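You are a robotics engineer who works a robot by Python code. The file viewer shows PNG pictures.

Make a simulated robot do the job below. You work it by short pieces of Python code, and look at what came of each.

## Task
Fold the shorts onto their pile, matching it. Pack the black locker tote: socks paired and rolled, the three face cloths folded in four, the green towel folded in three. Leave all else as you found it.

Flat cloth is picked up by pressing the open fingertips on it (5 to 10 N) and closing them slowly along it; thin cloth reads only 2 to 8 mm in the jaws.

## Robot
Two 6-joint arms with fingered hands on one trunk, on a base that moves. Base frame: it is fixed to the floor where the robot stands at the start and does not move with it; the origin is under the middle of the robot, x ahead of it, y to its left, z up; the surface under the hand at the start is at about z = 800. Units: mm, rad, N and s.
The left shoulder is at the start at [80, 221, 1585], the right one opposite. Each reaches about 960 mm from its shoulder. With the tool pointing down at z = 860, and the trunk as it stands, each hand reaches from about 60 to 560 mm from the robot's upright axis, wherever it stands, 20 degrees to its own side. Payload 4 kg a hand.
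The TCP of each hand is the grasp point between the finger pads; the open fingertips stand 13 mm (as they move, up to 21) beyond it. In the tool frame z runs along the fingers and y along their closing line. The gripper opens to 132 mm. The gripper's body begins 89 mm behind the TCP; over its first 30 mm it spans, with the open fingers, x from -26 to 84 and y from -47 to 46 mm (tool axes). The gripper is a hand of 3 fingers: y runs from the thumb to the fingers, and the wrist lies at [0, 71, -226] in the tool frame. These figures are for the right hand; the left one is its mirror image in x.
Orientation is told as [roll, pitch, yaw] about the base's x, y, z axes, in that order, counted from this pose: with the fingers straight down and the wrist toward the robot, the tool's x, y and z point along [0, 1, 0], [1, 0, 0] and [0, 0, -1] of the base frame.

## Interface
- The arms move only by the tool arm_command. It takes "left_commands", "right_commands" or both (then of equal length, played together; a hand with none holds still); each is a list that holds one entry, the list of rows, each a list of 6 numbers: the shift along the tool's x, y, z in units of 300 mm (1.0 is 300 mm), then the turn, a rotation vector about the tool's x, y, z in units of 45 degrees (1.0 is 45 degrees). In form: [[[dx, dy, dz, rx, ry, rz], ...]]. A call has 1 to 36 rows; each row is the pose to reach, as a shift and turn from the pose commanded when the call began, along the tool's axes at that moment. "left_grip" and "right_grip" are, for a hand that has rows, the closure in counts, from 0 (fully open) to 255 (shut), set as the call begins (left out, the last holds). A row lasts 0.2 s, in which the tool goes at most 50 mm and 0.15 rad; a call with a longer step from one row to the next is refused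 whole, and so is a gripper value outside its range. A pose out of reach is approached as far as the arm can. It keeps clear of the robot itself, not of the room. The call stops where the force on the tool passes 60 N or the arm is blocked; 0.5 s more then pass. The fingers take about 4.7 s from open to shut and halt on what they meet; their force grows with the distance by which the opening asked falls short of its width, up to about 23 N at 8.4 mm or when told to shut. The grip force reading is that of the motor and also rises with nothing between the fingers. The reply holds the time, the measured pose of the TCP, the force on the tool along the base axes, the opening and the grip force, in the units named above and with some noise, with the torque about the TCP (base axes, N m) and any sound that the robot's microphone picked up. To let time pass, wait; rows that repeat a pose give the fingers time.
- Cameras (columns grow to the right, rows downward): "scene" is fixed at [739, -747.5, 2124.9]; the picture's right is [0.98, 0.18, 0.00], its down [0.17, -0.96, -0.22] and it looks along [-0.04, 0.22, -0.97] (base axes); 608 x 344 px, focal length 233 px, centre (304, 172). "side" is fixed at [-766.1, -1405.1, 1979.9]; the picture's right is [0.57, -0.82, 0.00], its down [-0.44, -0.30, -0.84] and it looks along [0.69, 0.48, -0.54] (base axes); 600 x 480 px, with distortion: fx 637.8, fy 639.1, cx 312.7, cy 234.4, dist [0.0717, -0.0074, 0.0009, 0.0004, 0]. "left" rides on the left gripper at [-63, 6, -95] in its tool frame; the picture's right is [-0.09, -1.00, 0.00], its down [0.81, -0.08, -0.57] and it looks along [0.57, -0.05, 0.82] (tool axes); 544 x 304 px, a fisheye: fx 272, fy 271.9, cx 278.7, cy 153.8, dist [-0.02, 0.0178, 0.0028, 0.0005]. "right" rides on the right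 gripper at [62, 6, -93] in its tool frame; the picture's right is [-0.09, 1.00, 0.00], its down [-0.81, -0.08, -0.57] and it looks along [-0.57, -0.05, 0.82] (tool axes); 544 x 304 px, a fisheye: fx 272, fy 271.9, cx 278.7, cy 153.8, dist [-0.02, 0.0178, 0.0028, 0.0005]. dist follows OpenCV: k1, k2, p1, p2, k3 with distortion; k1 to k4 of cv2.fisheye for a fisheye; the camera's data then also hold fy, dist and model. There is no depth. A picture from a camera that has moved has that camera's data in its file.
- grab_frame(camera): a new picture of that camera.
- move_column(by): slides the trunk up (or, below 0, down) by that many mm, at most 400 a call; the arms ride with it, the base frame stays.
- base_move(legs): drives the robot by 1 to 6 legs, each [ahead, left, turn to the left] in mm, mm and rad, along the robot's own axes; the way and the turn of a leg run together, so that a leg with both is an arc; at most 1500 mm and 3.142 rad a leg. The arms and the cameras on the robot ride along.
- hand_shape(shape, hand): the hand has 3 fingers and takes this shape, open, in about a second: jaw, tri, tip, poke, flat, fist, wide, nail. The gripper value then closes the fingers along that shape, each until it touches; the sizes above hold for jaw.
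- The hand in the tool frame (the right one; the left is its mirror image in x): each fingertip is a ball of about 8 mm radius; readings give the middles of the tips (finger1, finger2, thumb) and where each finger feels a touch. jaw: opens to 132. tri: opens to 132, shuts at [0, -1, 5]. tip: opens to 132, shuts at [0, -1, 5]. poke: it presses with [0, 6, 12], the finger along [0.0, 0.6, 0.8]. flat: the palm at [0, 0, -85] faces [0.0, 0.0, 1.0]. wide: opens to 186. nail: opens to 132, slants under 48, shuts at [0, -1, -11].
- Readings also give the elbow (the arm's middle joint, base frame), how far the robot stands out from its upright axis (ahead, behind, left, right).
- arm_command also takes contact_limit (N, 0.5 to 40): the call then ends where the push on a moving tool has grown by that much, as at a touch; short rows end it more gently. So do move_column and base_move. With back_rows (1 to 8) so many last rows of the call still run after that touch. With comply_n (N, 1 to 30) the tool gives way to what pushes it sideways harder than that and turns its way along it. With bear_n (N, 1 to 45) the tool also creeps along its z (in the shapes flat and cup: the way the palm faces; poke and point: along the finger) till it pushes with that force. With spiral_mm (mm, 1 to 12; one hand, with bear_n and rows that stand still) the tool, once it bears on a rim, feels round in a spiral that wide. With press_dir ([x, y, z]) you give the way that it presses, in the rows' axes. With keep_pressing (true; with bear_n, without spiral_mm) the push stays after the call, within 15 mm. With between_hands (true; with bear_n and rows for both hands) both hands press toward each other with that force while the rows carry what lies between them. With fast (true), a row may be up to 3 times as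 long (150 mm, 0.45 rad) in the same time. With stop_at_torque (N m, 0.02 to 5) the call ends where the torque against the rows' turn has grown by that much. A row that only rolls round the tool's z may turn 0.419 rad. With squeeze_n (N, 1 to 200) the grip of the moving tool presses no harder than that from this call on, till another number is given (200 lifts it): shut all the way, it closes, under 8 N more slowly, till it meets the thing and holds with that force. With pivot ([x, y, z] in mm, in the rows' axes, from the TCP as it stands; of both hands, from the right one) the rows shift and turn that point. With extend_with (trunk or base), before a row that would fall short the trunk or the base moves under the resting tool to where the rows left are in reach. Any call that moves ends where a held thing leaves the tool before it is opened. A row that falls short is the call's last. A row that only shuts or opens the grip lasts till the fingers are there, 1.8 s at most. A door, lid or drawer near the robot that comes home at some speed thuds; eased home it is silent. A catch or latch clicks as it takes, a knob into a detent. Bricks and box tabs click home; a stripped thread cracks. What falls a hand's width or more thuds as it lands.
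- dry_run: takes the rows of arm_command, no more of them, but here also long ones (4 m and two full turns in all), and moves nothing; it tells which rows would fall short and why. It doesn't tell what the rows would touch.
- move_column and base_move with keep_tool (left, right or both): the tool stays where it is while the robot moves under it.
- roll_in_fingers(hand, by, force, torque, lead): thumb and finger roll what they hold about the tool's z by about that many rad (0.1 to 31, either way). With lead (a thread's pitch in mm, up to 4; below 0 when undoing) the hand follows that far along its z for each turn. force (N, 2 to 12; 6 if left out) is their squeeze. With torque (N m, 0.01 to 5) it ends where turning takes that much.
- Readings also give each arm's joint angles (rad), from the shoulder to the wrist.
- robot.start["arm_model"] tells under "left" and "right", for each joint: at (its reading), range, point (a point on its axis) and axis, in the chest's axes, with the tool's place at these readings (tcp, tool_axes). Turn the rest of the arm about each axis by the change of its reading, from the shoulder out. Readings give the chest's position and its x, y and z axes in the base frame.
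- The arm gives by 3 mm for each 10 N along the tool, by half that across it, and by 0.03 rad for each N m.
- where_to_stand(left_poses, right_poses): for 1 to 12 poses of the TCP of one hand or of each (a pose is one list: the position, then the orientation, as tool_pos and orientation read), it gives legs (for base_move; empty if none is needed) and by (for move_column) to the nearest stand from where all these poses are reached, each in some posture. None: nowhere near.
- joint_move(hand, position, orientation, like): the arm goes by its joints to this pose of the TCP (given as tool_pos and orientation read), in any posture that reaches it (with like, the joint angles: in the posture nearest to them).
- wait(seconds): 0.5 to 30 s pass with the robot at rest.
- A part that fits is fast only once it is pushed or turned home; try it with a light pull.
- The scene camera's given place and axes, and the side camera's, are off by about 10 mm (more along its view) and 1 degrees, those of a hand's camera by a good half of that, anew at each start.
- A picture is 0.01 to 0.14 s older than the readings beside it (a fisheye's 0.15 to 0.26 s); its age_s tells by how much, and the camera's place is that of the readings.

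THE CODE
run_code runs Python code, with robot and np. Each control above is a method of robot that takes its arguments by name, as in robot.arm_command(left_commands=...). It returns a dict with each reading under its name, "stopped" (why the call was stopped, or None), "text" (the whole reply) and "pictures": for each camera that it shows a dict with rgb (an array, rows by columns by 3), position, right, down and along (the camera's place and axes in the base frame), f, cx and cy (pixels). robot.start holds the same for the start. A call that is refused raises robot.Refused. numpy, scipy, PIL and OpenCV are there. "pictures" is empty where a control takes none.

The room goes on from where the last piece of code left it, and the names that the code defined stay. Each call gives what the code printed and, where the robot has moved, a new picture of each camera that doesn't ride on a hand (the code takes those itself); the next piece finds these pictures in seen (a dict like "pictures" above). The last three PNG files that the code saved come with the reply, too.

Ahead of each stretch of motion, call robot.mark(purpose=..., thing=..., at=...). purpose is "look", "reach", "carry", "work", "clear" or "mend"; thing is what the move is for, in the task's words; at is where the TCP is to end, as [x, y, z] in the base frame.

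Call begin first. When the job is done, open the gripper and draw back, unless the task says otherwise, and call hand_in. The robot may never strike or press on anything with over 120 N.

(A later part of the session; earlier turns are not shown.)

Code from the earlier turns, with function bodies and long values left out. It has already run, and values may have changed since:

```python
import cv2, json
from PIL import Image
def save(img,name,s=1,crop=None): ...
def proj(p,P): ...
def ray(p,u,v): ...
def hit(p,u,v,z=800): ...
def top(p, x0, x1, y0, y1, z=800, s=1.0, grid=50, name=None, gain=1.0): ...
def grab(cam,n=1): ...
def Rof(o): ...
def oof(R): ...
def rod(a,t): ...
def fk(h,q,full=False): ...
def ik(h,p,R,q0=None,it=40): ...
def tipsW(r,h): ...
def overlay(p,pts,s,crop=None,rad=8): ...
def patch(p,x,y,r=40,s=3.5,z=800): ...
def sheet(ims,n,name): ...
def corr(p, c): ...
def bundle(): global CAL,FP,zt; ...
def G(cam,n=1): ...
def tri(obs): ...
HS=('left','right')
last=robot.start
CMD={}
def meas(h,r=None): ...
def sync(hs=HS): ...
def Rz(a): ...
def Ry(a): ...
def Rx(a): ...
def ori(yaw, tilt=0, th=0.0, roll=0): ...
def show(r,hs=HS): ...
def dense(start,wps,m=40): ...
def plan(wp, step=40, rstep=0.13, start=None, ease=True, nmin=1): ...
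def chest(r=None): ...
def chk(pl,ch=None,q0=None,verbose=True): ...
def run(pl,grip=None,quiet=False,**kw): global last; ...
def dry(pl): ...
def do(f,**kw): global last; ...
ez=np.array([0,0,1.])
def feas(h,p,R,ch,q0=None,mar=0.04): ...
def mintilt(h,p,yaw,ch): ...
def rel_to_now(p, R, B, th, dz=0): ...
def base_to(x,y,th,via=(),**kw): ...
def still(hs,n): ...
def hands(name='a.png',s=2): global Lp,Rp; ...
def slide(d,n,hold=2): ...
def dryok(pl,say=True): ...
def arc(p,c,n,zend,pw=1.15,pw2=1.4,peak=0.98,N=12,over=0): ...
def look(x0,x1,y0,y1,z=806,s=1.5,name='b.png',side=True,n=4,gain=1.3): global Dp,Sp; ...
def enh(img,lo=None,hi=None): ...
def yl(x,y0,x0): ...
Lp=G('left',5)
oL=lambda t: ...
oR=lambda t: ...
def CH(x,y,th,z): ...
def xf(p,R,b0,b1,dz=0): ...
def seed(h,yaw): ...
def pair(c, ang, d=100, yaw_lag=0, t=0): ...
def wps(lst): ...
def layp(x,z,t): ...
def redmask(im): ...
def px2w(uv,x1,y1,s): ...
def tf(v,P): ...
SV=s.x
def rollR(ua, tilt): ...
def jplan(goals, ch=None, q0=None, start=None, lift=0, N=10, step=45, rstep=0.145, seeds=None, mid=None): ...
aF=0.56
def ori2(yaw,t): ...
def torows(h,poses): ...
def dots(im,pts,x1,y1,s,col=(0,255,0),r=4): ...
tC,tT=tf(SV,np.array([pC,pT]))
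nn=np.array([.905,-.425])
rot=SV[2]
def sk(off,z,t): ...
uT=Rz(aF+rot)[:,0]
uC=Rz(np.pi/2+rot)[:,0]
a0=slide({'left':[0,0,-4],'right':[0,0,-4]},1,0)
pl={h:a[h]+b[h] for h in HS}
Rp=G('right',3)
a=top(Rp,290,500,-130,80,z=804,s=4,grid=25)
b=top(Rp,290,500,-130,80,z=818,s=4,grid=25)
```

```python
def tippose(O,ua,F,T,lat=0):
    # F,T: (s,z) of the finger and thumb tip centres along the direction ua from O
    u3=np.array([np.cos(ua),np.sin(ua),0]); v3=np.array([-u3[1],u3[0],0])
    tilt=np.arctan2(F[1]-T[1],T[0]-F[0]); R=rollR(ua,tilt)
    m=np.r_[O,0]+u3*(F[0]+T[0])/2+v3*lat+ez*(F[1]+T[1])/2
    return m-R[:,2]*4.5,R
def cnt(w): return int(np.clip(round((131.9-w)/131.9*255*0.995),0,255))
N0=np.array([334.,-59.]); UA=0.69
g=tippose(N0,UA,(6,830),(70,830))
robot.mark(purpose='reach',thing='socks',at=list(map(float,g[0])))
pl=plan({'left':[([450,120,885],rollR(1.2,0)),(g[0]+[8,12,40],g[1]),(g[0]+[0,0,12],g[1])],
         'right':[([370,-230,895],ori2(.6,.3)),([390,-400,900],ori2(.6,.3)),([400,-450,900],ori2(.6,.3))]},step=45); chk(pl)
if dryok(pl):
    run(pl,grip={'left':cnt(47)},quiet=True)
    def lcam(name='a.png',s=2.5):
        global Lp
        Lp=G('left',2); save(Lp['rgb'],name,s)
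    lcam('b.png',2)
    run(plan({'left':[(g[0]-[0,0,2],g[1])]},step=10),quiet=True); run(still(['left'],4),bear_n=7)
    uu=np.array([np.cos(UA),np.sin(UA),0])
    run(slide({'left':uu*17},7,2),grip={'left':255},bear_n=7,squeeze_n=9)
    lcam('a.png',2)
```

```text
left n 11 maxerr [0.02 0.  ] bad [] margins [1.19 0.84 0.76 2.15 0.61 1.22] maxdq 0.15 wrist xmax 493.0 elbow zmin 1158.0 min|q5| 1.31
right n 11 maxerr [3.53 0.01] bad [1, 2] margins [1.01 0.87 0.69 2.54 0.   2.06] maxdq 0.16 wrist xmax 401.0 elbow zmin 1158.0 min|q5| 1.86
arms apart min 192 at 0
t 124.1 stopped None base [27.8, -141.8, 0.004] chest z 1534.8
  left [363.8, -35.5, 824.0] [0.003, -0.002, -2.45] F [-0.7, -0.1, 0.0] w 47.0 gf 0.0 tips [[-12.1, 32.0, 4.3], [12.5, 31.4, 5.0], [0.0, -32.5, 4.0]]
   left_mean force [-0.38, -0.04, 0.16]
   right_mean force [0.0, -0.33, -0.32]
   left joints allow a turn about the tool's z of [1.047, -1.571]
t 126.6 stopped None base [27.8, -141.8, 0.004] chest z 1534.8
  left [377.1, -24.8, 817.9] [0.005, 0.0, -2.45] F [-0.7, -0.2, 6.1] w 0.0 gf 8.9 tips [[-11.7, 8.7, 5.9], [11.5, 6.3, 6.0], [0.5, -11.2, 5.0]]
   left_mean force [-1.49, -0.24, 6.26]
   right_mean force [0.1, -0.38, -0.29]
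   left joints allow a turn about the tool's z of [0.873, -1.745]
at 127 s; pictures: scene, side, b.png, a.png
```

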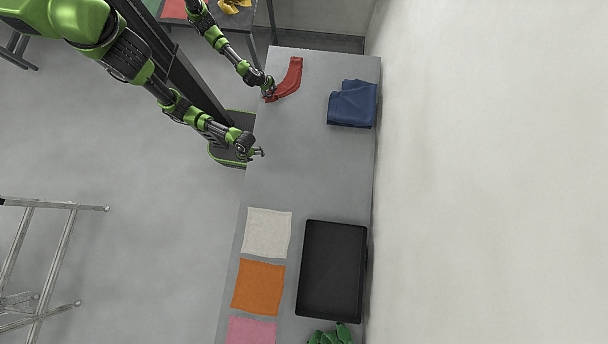

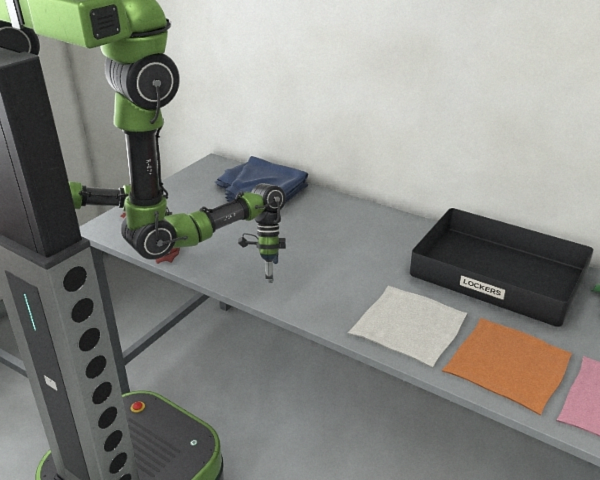

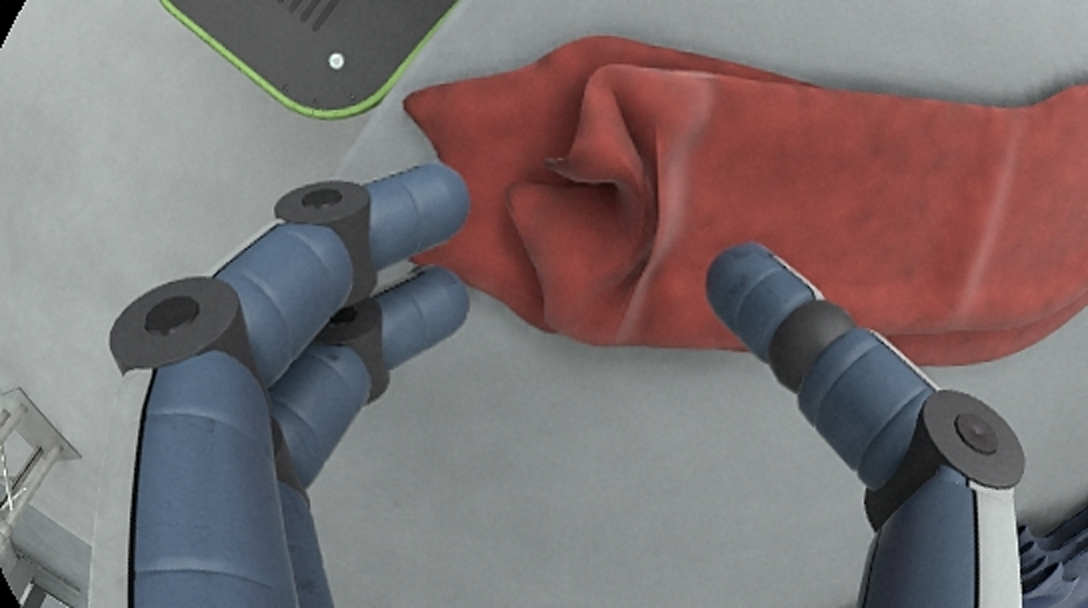

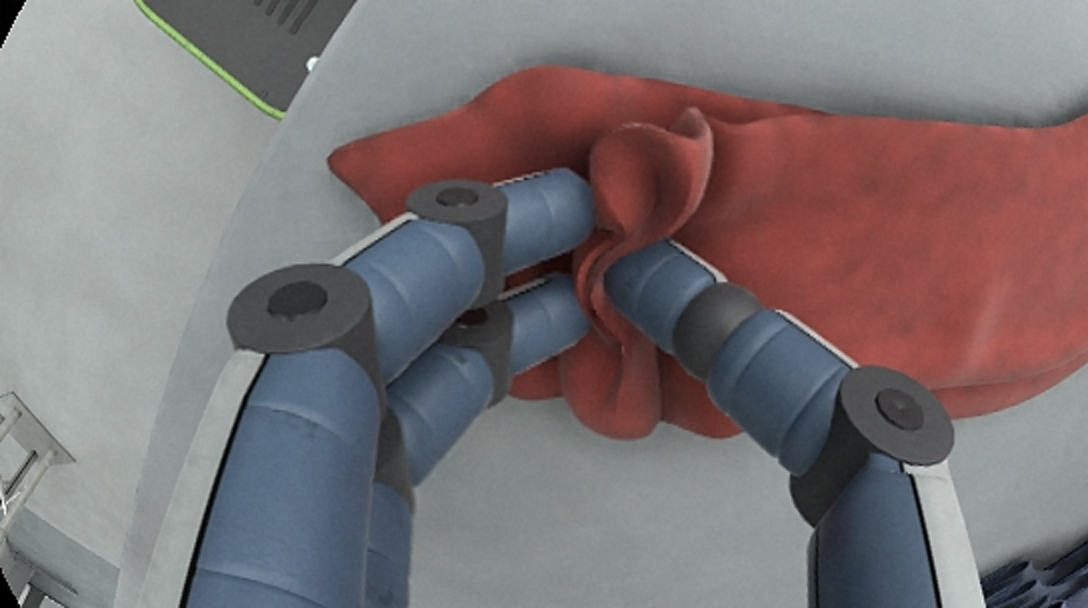

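```python
robot.mark(purpose='mend',thing='socks',at=[363,-35,817])
g=tippose(N0,UA,(5,816.5),(69,820))
p0=CMD['left'][0]
pl={'left':[(p0+(g[0]+[0,0,2]-p0)*[min(1,(i+1)/8),min(1,(i+1)/8),min(1,(i+1)/2)],g[1]) for i in range(9)]}
run(pl,grip={'left':cnt(47)},quiet=True)
r=run(still(['left'],9),bear_n=10)
def lever(r,h):
    F=np.array(r[h+'_wrist_force']);M=np.array(r[h+'_ft_torque'])*1000
    return np.array([-M[1],M[0],0])/F[2]
print(r['left_ft_torque'],lever(r,'left')@uu); print([l for l in r['text'].split('\n') if 'touch' in l or 'feel' in l]); lcam('a.png',2)
```

```text
t 130.9 stopped None base [27.8, -141.8, 0.004] chest z 1534.9
  left [362.6, -35.9, 816.6] [0.003, 0.047, -2.45] F [-1.3, 1.1, 10.2] w 47.3 gf 0.0 tips [[-11.7, 31.5, 4.5], [11.9, 30.5, 5.0], [-0.9, -32.7, 3.8]]
   left_mean force [-1.3, 0.52, 7.12]
   right_mean force [0.11, -0.56, -0.26]
   left joints allow a turn about the tool's z of [1.047, -4.887]
[-0.14, 0.13, -0.06] -18.566390927519546
[]
at 131 s; pictures: scene, side, a.png
```

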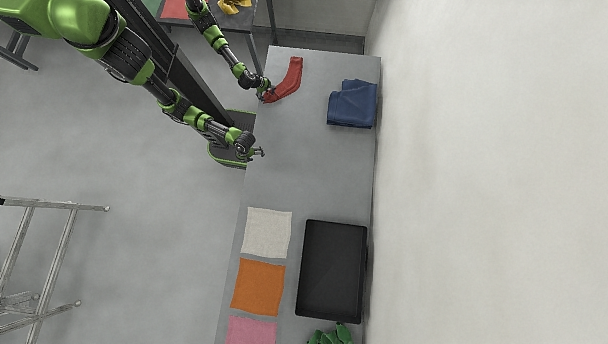

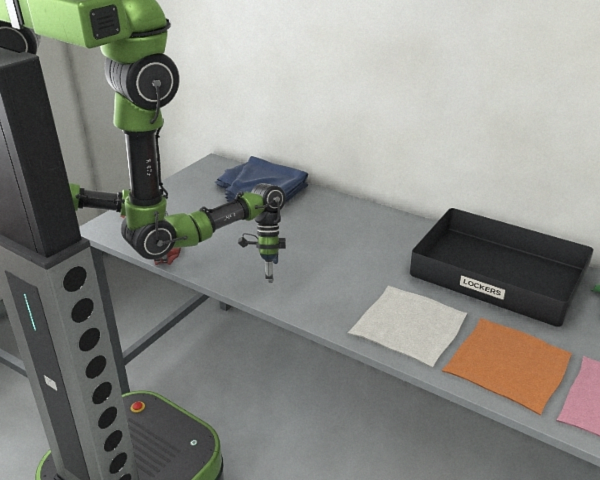

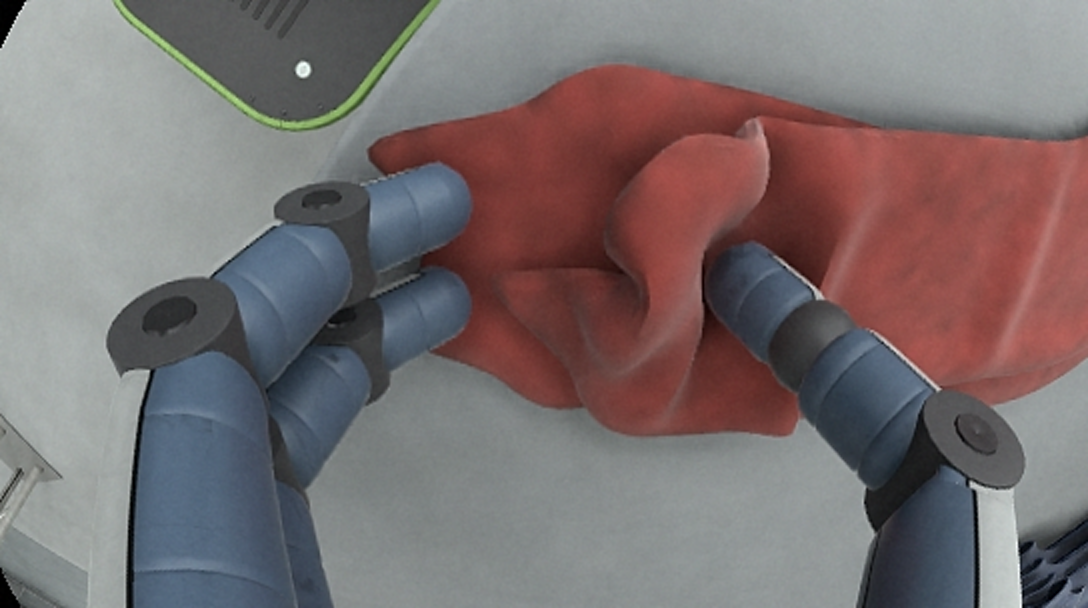

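```python
robot.mark(purpose='work',thing='socks',at=[377,-24,817])
p0,R_=CMD['left']
pl={'left':[(p0+uu*17*min(1,(i+1)/7),rollR(UA,-0.055-0.03*min(1,(i+1)/7))) for i in range(9)]}
run(pl,grip={'left':255},bear_n=10,squeeze_n=9); lcam('a.png',2)
```

```text
t 133.4 stopped None base [27.8, -141.8, 0.004] chest z 1534.9
  left [376.2, -25.6, 816.5] [0.01, 0.087, -2.45] F [-2.7, -1.5, 10.9] w 0.0 gf 2.3 tips [[-11.9, 6.0, 5.8], [11.5, 5.0, 7.0], [-0.1, -14.3, 5.0]]
   left_mean force [-1.52, -0.5, 10.09]
   right_mean force [0.11, -0.65, -0.24]
   left joints allow a turn about the tool's z of [1.047, -5.061]
at 134 s; pictures: scene, side, a.png
```

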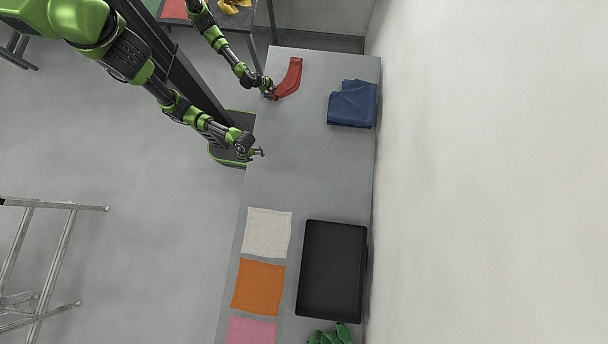

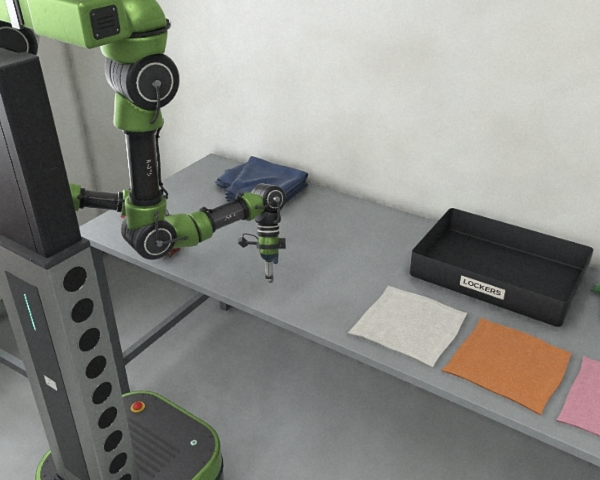

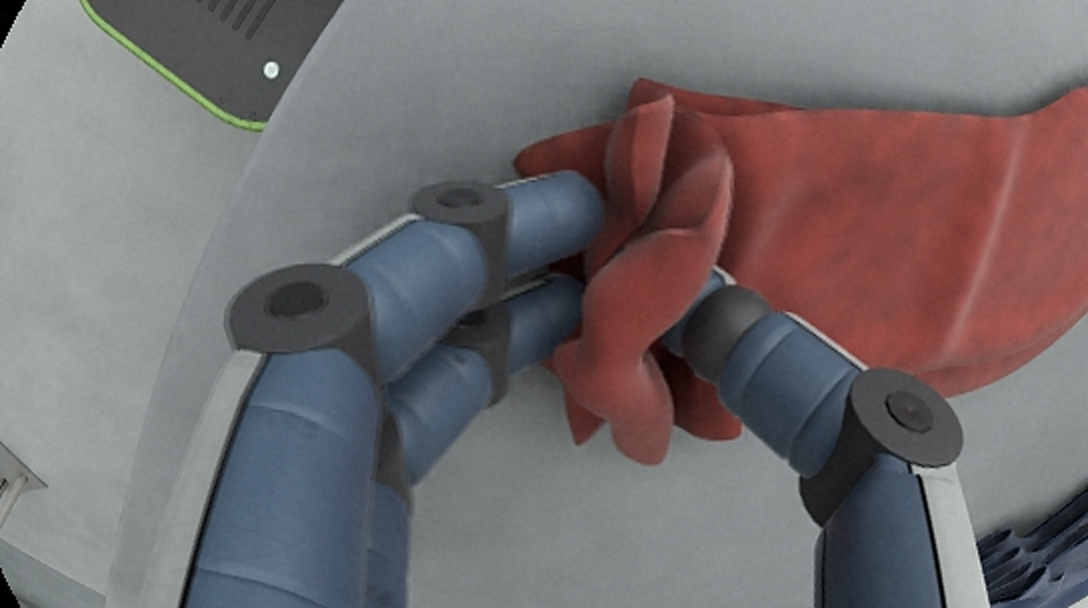

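```python
def intool(p,h,uv,xt):
    P,R=meas(h); o=R.T@(p['position']-P); d=R.T@ray(p,*uv); return (o+d*(xt-o[0])/d[0]).round(1)
print('thumb knuckle',intool(Lp,'left',(452,205),-11),'thumb mid',intool(Lp,'left',(362,164),-5))
print('finger knuckle',intool(Lp,'left',(148,149),-23),'finger mid',intool(Lp,'left',(228,98),-21))
```

```text
thumb knuckle [-11.  -40.5 -44. ] thumb mid [ -5.  -20.2 -19.6]
finger knuckle [-23.   36.  -44.5] finger mid [-21.   23.8 -13. ]
at 134 s; pictures: none, as the robot has not moved
```

```python
def turn_rows(O,ua,T0,T1,d,t0,t1,n,lat=0):
    # thumb tip goes T0->T1, tilt t0->t1, tip spacing d
    out=[]
    for i in range(1,n+1):
        f=i/n; f=0.5*f+0.5*(3*f*f-2*f**3); t=t0+(t1-t0)*f; T=np.array(T0)+(np.array(T1)-np.array(T0))*f
        out.append(tippose(O,ua,T+d*np.array([-np.cos(t),np.sin(t)]),T,lat))
    return out
def tips_sz(O,ua):
    W=tipsW(last,'left'); u3=np.array([np.cos(ua),np.sin(ua),0]); s=(W-np.r_[O,0])@u3
    return np.array([s[:2].mean(),W[:2,2].mean()]),np.array([s[2],W[2,2]])
print(tips_sz(N0,UA))
rows=turn_rows(N0,UA,(64,814),(80,824),20,-0.085,0.96,9)
rows[0]=(rows[0][0]+[0,0,3],rows[0][1]); rows[1]=(rows[1][0]+[0,0,3],rows[1][1])
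pl={'left':rows}; chk(pl)
if dryok(pl):
    run(pl); print(tips_sz(N0,UA)); lcam('a.png',2); look(280,620,-150,330,z=815,s=1.8)
```

```text
(array([ 48.88375884, 809.64463531]), array([ 68.48725787, 812.76069458]))
left n 9 maxerr [0.03 0.  ] bad [] margins [1.26 0.88 0.95 2.13 0.56 0.5 ] maxdq 0.16 wrist xmax 505.0 elbow zmin 1159.0 min|q5| 1.19
t 136.4 stopped None base [27.8, -141.8, 0.004] chest z 1534.8
  left [393.6, -7.5, 834.6] [0.007, -0.962, -2.454] F [-2.6, 1.1, 2.2] w 0.0 gf 9.2 tips [[-11.8, 4.5, 5.9], [11.5, 5.0, 7.0], [-0.4, -12.2, 4.1]]
   left joints allow a turn about the tool's z of [0.349, -1.222]
(array([ 70.73986565, 834.80746156]), array([ 82.36015622, 822.2456353 ]))
at 136 s; pictures: scene, side, a.png, b.png
```

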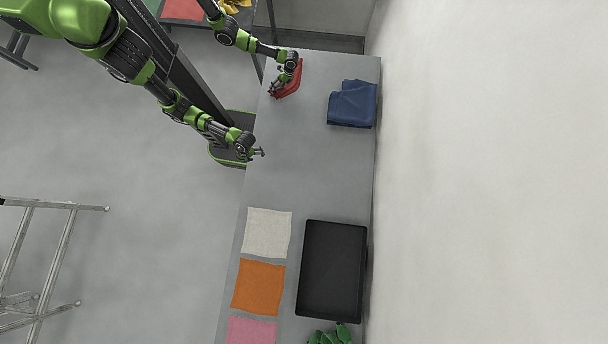

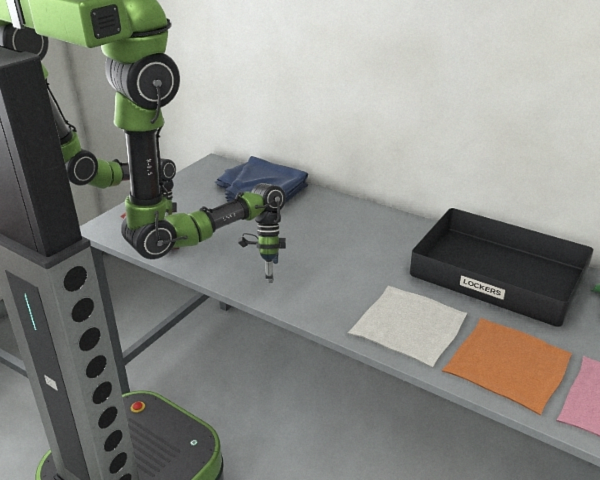

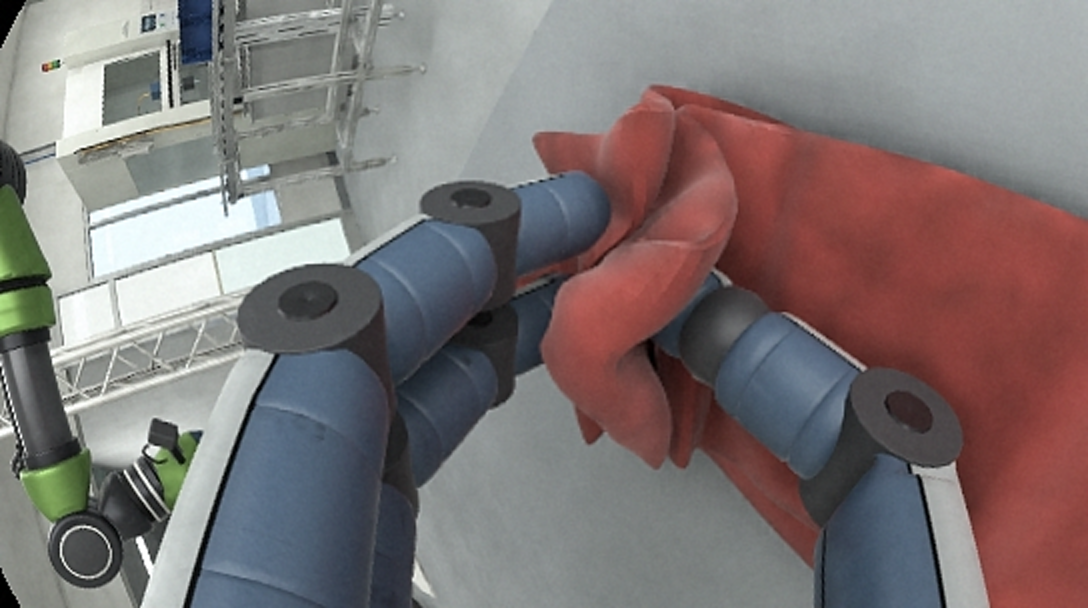

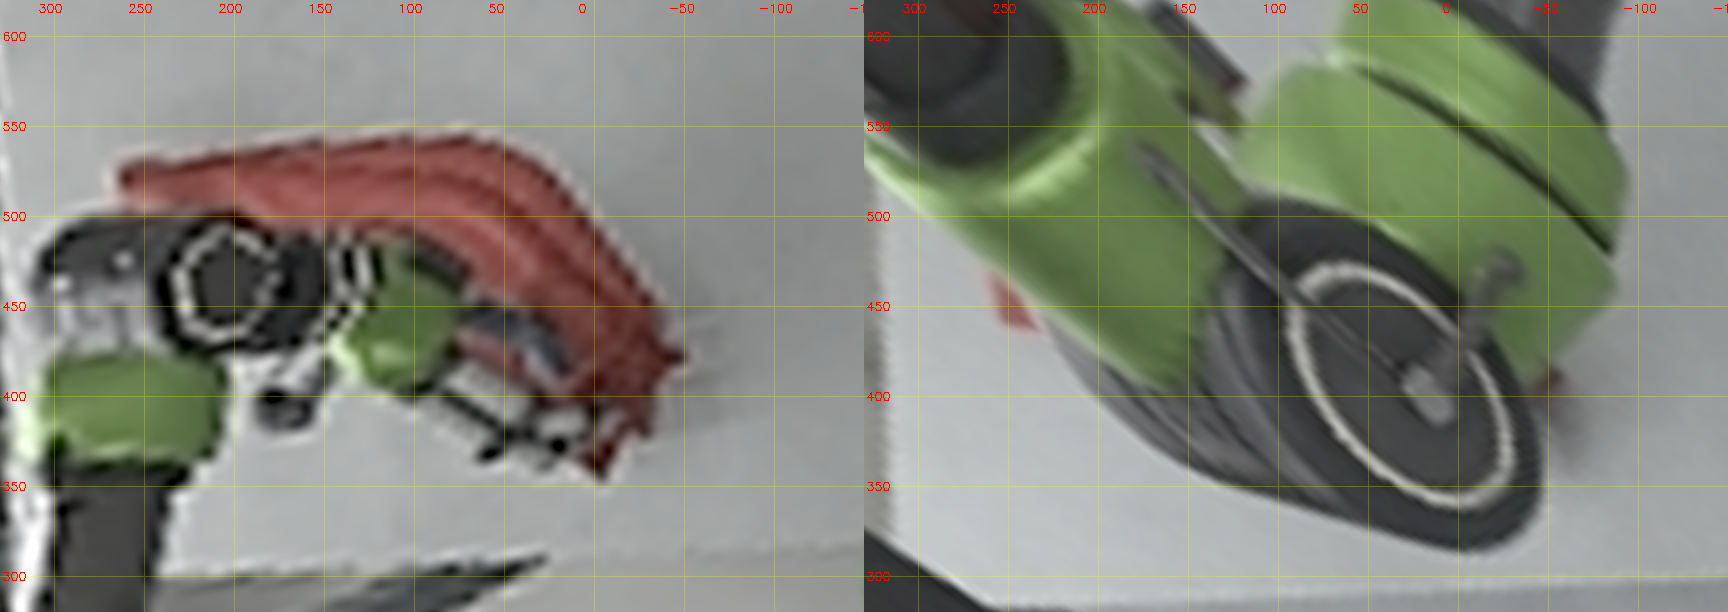

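```python
def release_rows(O,ua,F0s,F1s,zT0,zT1,d0,d1,t0,t1,n,lat=0):
    out=[]
    for i in range(1,n+1):
        d=min(d1,d0+5.6*i); t=max(t1,t0-0.14*i); f=i/n
        zT=zT0+(zT1-zT0)*f; F=np.array([F0s+(F1s-F0s)*f,zT+d*np.sin(t)])
        out.append(tippose(O,ua,F,F+d*np.array([np.cos(t),-np.sin(t)]),lat))
    return out
rows=release_rows(N0,UA,70,98,826,824,19,63,0.96,0.1,8)
up=plan({'left':[(rows[-1][0]+[0,0,22],rollR(UA,0)),(rows[-1][0]+[0,0,35]-uu*30,rollR(UA,-.25))]},start={'left':rows[-1]},step=20,ease=False)['left']
pl={'left':rows+up}; chk(pl)
if dryok(pl):
    run(pl,grip={'left':cnt(46)}); print(tips_sz(N0,UA)); lcam('a.png',2); look(280,620,-150,330,z=815,s=1.8)
```

```text
left n 12 maxerr [0.02 0.  ] bad [] margins [1.23 0.86 0.88 1.89 0.59 0.56] maxdq 0.16 wrist xmax 490.0 elbow zmin 1158.0 min|q5| 1.1
t 139.4 stopped None base [27.8, -141.8, 0.004] chest z 1534.8
  left [410.4, 6.1, 865.4] [0.002, 0.251, -2.449] F [-0.4, -0.3, -1.3] w 46.3 gf 0.0 tips [[-11.5, 30.9, 5.3], [12.7, 30.8, 5.3], [0.4, -32.1, 4.1]]
   left joints allow a turn about the tool's z of [1.047, -1.396]
(array([ 71.79621922, 852.60495137]), array([132.47497555, 869.40202349]))
at 139 s; pictures: scene, side, a.png, b.png
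```

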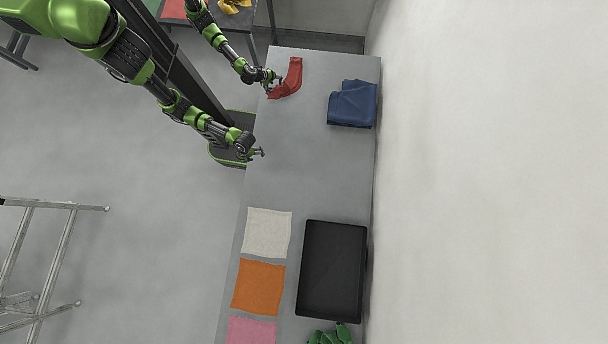

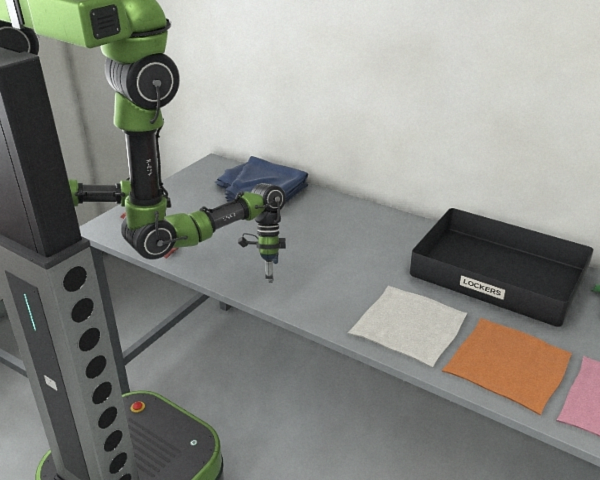

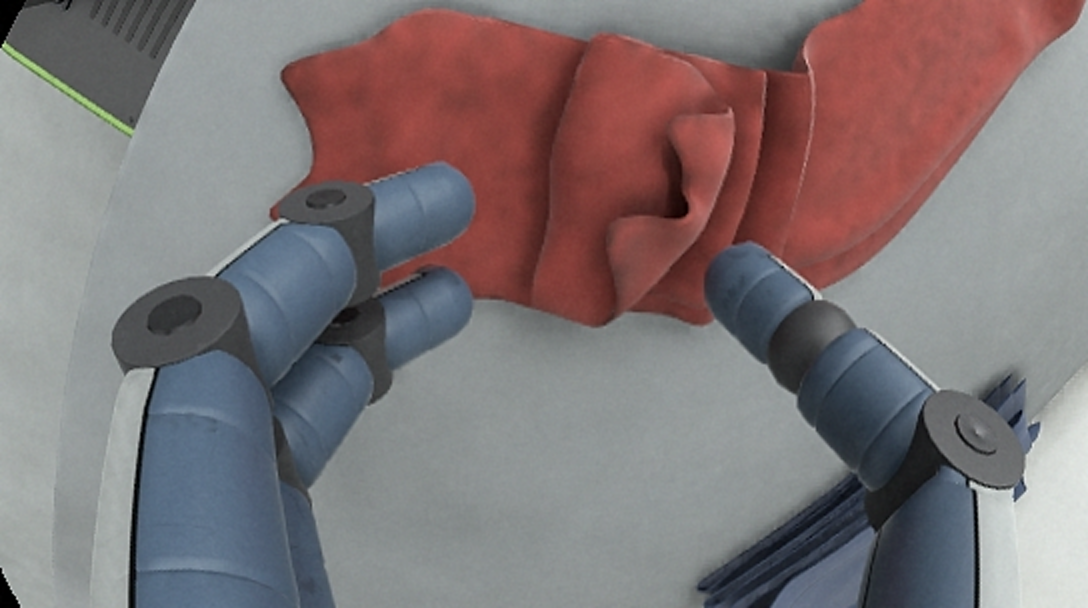

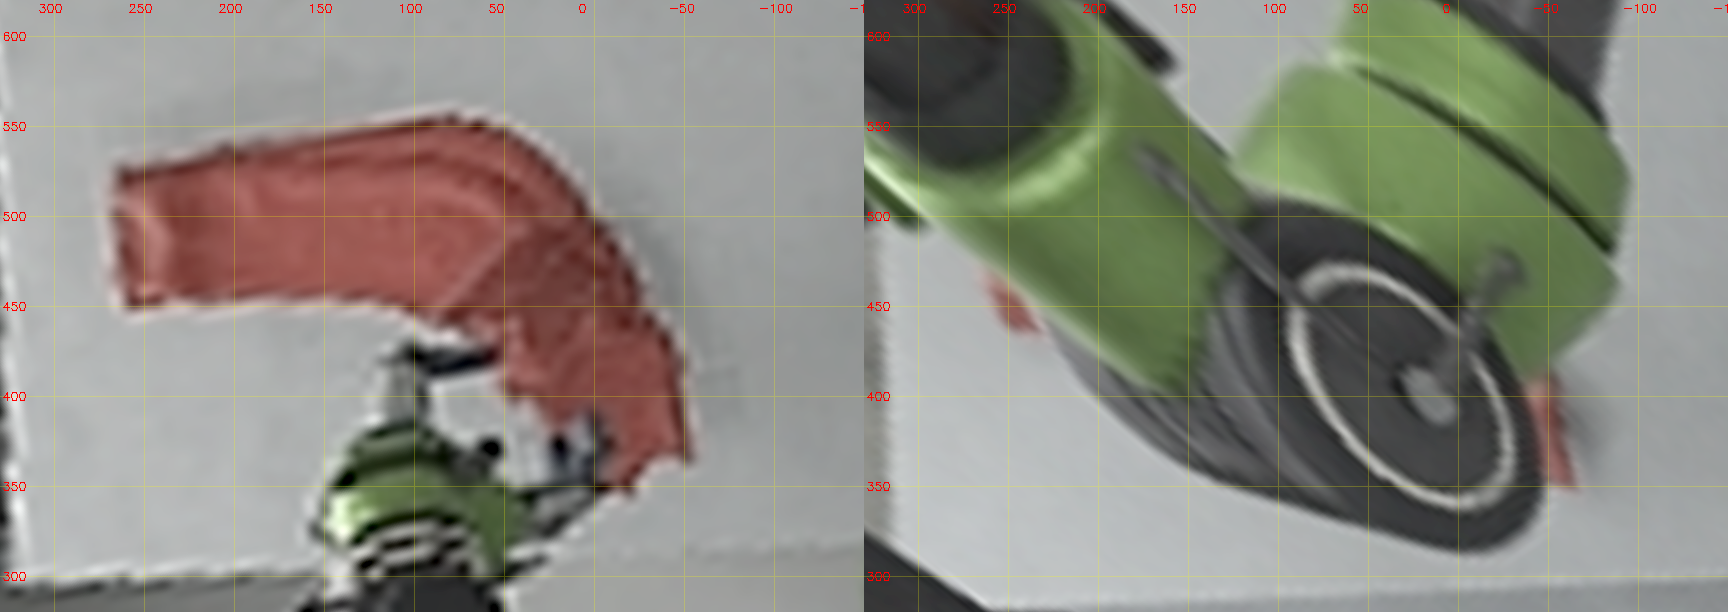

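```python
def topu(p,O,ua,s0,s1,l0,l1,z,s=4,grid=20,gain=1):
    # top view with s to the right and the left of the roll's way up
    u3=np.array([np.cos(ua),np.sin(ua),0]); v3=np.array([-u3[1],u3[0],0])
    S,L=np.meshgrid(np.arange(s0,s1,1/s),np.arange(l1,l0,-1/s))
    uv=proj(p,np.r_[O,z]+S[...,None]*u3+L[...,None]*v3).astype(np.float32)
    im=np.ascontiguousarray(cv2.remap(p['rgb'],uv[...,0],uv[...,1],cv2.INTER_CUBIC))
    if gain!=1: im=np.clip(255*(im/255.)**(1/gain),0,255).astype(np.uint8)
    ov=im.copy()
    for a in range(int(np.ceil(s0/grid))*grid,int(s1),grid): cv2.line(ov,(int((a-s0)*s),0),(int((a-s0)*s),im.shape[0]),(255,255,0),1); cv2.putText(im,str(a),(int((a-s0)*s)-10,12),0,.4,(0,0,255),1); cv2.putText(ov,str(a),(int((a-s0)*s)-10,12),0,.4,(0,0,255),1)
    for a in range(int(np.ceil(l0/grid))*grid,int(l1),grid): cv2.line(ov,(0,int((l1-a)*s)),(im.shape[1],int((l1-a)*s)),(255,255,0),1); cv2.putText(im,str(a),(2,int((l1-a)*s)+4),0,.4,(0,0,255),1); cv2.putText(ov,str(a),(2,int((l1-a)*s)+4),0,.4,(0,0,255),1)
    return cv2.addWeighted(ov,.3,im,.7,0)
Lp=G('left',4); Sp=G('scene',10); Rp=G('right',3)
ims=[topu(Lp,N0,UA,0,230,-70,70,z,s=3.6) for z in (805,830)]+[topu(Sp,N0,UA,0,230,-70,70,z,s=3.6) for z in (805,830)]
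sheet(ims,2,'a.png'); save(Lp['rgb'],'b.png',4,(120,0,480,180)); save(Rp['rgb'],'c.png',2)
```

```text
at 139 s; pictures: a.png, b.png, c.png
```

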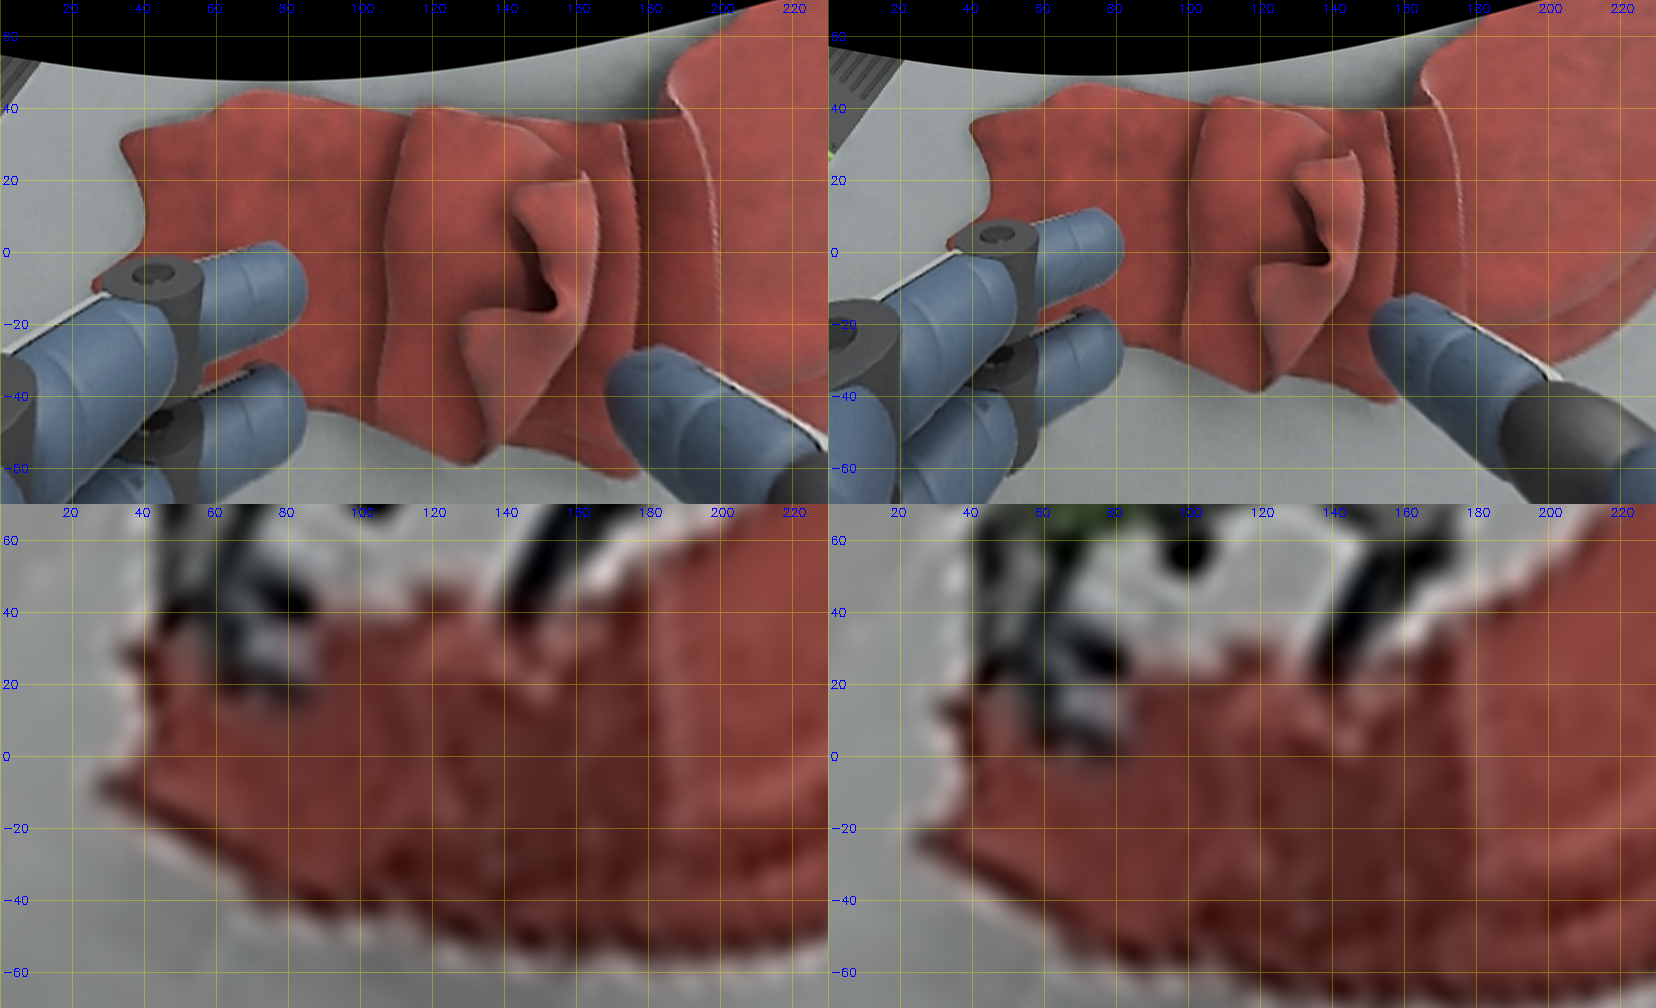

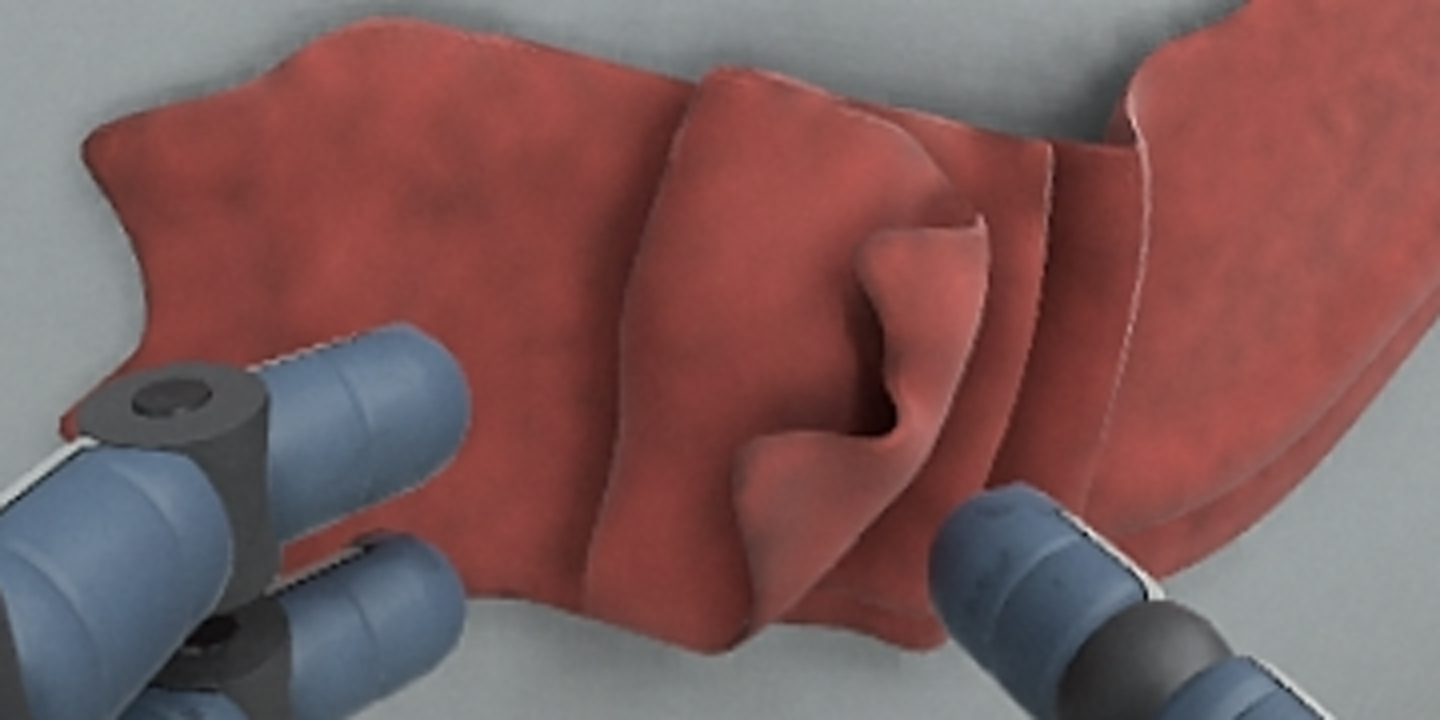

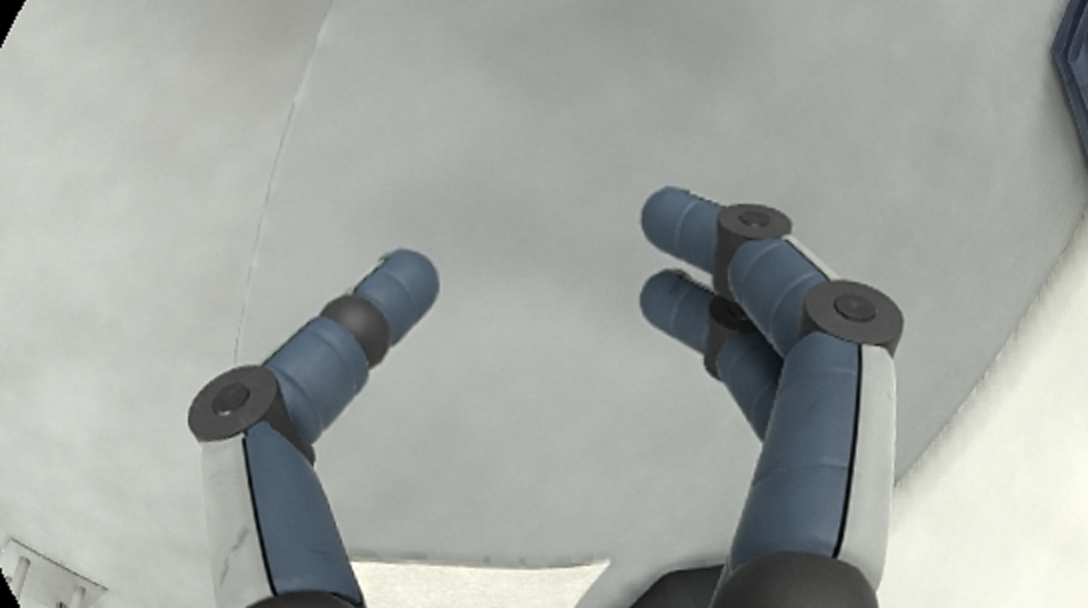

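```python
robot.mark(purpose='mend',thing='socks',at=[372,-22,816])
g=tippose(N0,UA,(46,817),(99,817),5)
pl=plan({'left':[(g[0]+[0,0,22]+uu*2,rollR(UA,-.1)),(g[0]-[0,0,1],g[1])]},step=12)
run(pl,grip={'left':cnt(36)},quiet=True)
r=run(still(['left'],6),bear_n=9); print(lever(r,'left')@uu); lcam('b.png',2)
if r['left_wrist_force'][2]>5:
    run(slide({'left':-uu*18},7,3),grip={'left':255},bear_n=9,squeeze_n=15); lcam('a.png',2); print(tips_sz(N0,UA)); look(280,620,-150,330,z=815,s=1.8,name='c.png',side=False)
```

```text
t 143.0 stopped None base [27.8, -141.8, 0.004] chest z 1534.9
  left [386.4, -7.8, 815.8] [0.005, 0.003, -2.449] F [-1.0, 0.8, 10.5] w 35.5 gf 0.1 tips [[-11.8, 25.4, 5.4], [11.7, 25.8, 5.8], [0.4, -27.8, 4.5]]
   left_mean force [-1.27, 0.51, 7.45]
   right_mean force [-0.29, -1.38, -0.75]
   left joints allow a turn about the tool's z of [0.873, -5.236]
1.8186776634913369
t 145.6 stopped None base [27.8, -141.8, 0.004] chest z 1534.8
  left [373.5, -19.9, 815.9] [0.007, 0.005, -2.449] F [0.7, -0.1, 7.3] w 0.0 gf 15.0 tips [[-12.2, 5.0, 5.0], [12.5, 4.0, 4.5], [-0.1, -12.0, 3.8]]
   left_mean force [0.19, -0.19, 9.47]
   right_mean force [-0.27, -1.36, -0.77]
   left joints allow a turn about the tool's z of [0.873, -5.061]
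(array([ 50.87711187, 811.12872582]), array([ 67.37144368, 812.15944036]))
at 146 s; pictures: scene, side, b.png, a.png, c.png
```

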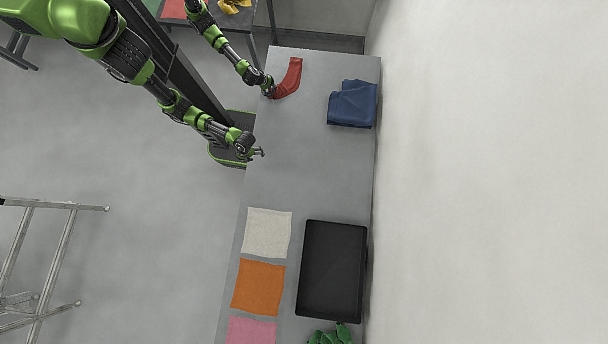

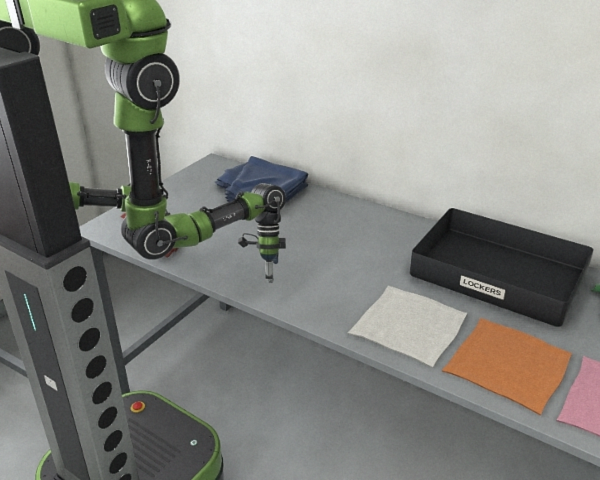

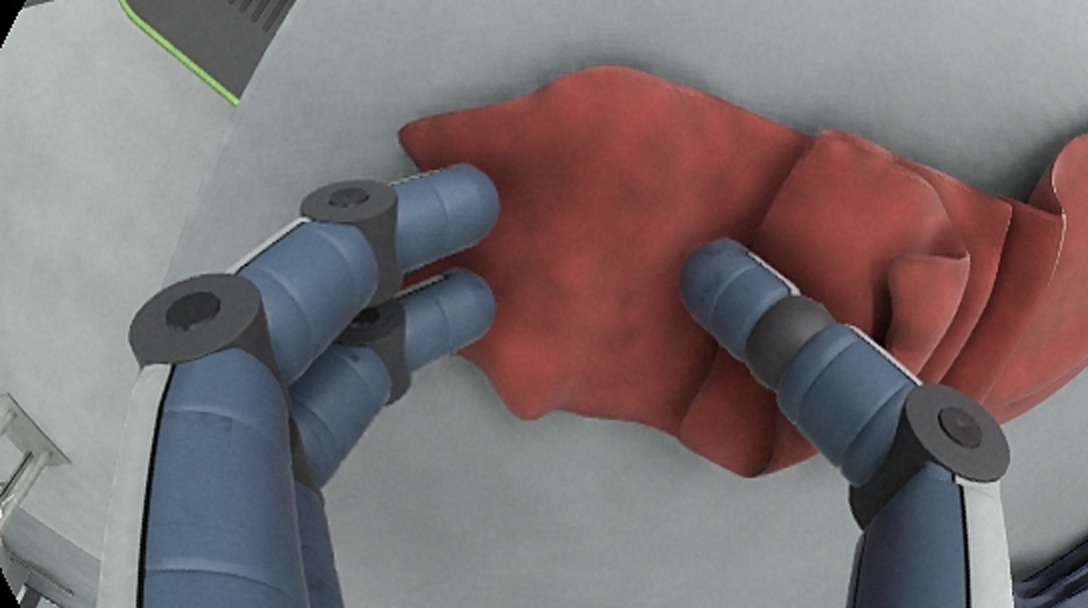

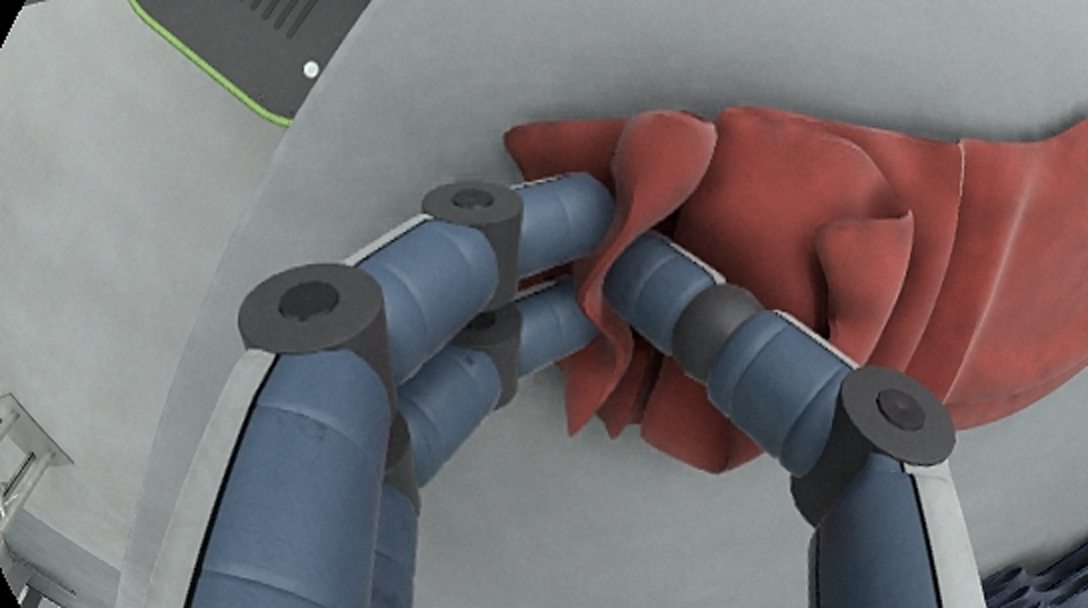

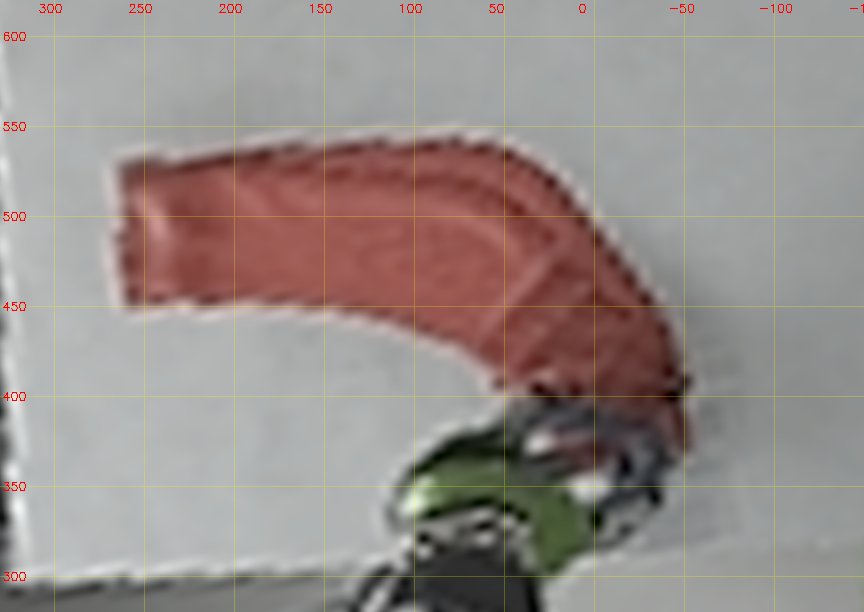

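```python
robot.mark(purpose='work',thing='socks',at=[432,30,855])
def tpath(O,ua,pts,d,lat=0,step=10,start=None):
    # pts: (thumb s, thumb z, tilt[, lat[, ua]])
    w=[]
    for p in pts:
        T=np.array(p[:2],float); t=p[2]
        w.append(tippose(O,ua,T+d*np.array([-np.cos(t),np.sin(t)]),T,p[3] if len(p)>3 else lat))
    return plan({'left':w},step=step,rstep=0.13,start=start)
pl=tpath(N0,UA,[(66,826,.05),(80,848,.35),(106,858,.65),(134,848,.85)],17,lat=4); chk(pl)
if dryok(pl):
    run(pl); print(tips_sz(N0,UA)); lcam('a.png',2); look(280,620,-150,330,z=815,s=1.8,name='c.png',side=False)
```

```text
left n 12 maxerr [0.02 0.  ] bad [] margins [1.29 0.87 0.88 2.16 0.53 0.47] maxdq 0.14 wrist xmax 528.0 elbow zmin 1158.0 min|q5| 1.19
t 148.5 stopped None base [27.8, -141.8, 0.004] chest z 1534.8
  left [431.7, 29.4, 856.3] [0.002, -0.85, -2.447] F [-2.2, 1.2, 2.1] w 0.0 gf 15.4 tips [[-11.6, 5.2, 6.3], [12.5, 4.0, 4.5], [0.4, -9.9, 4.1]]
   left joints allow a turn about the tool's z of [0.349, -1.396]
(array([124.53066126, 856.19258199]), array([135.07665152, 846.15692649]))
at 149 s; pictures: scene, side, a.png, c.png
```

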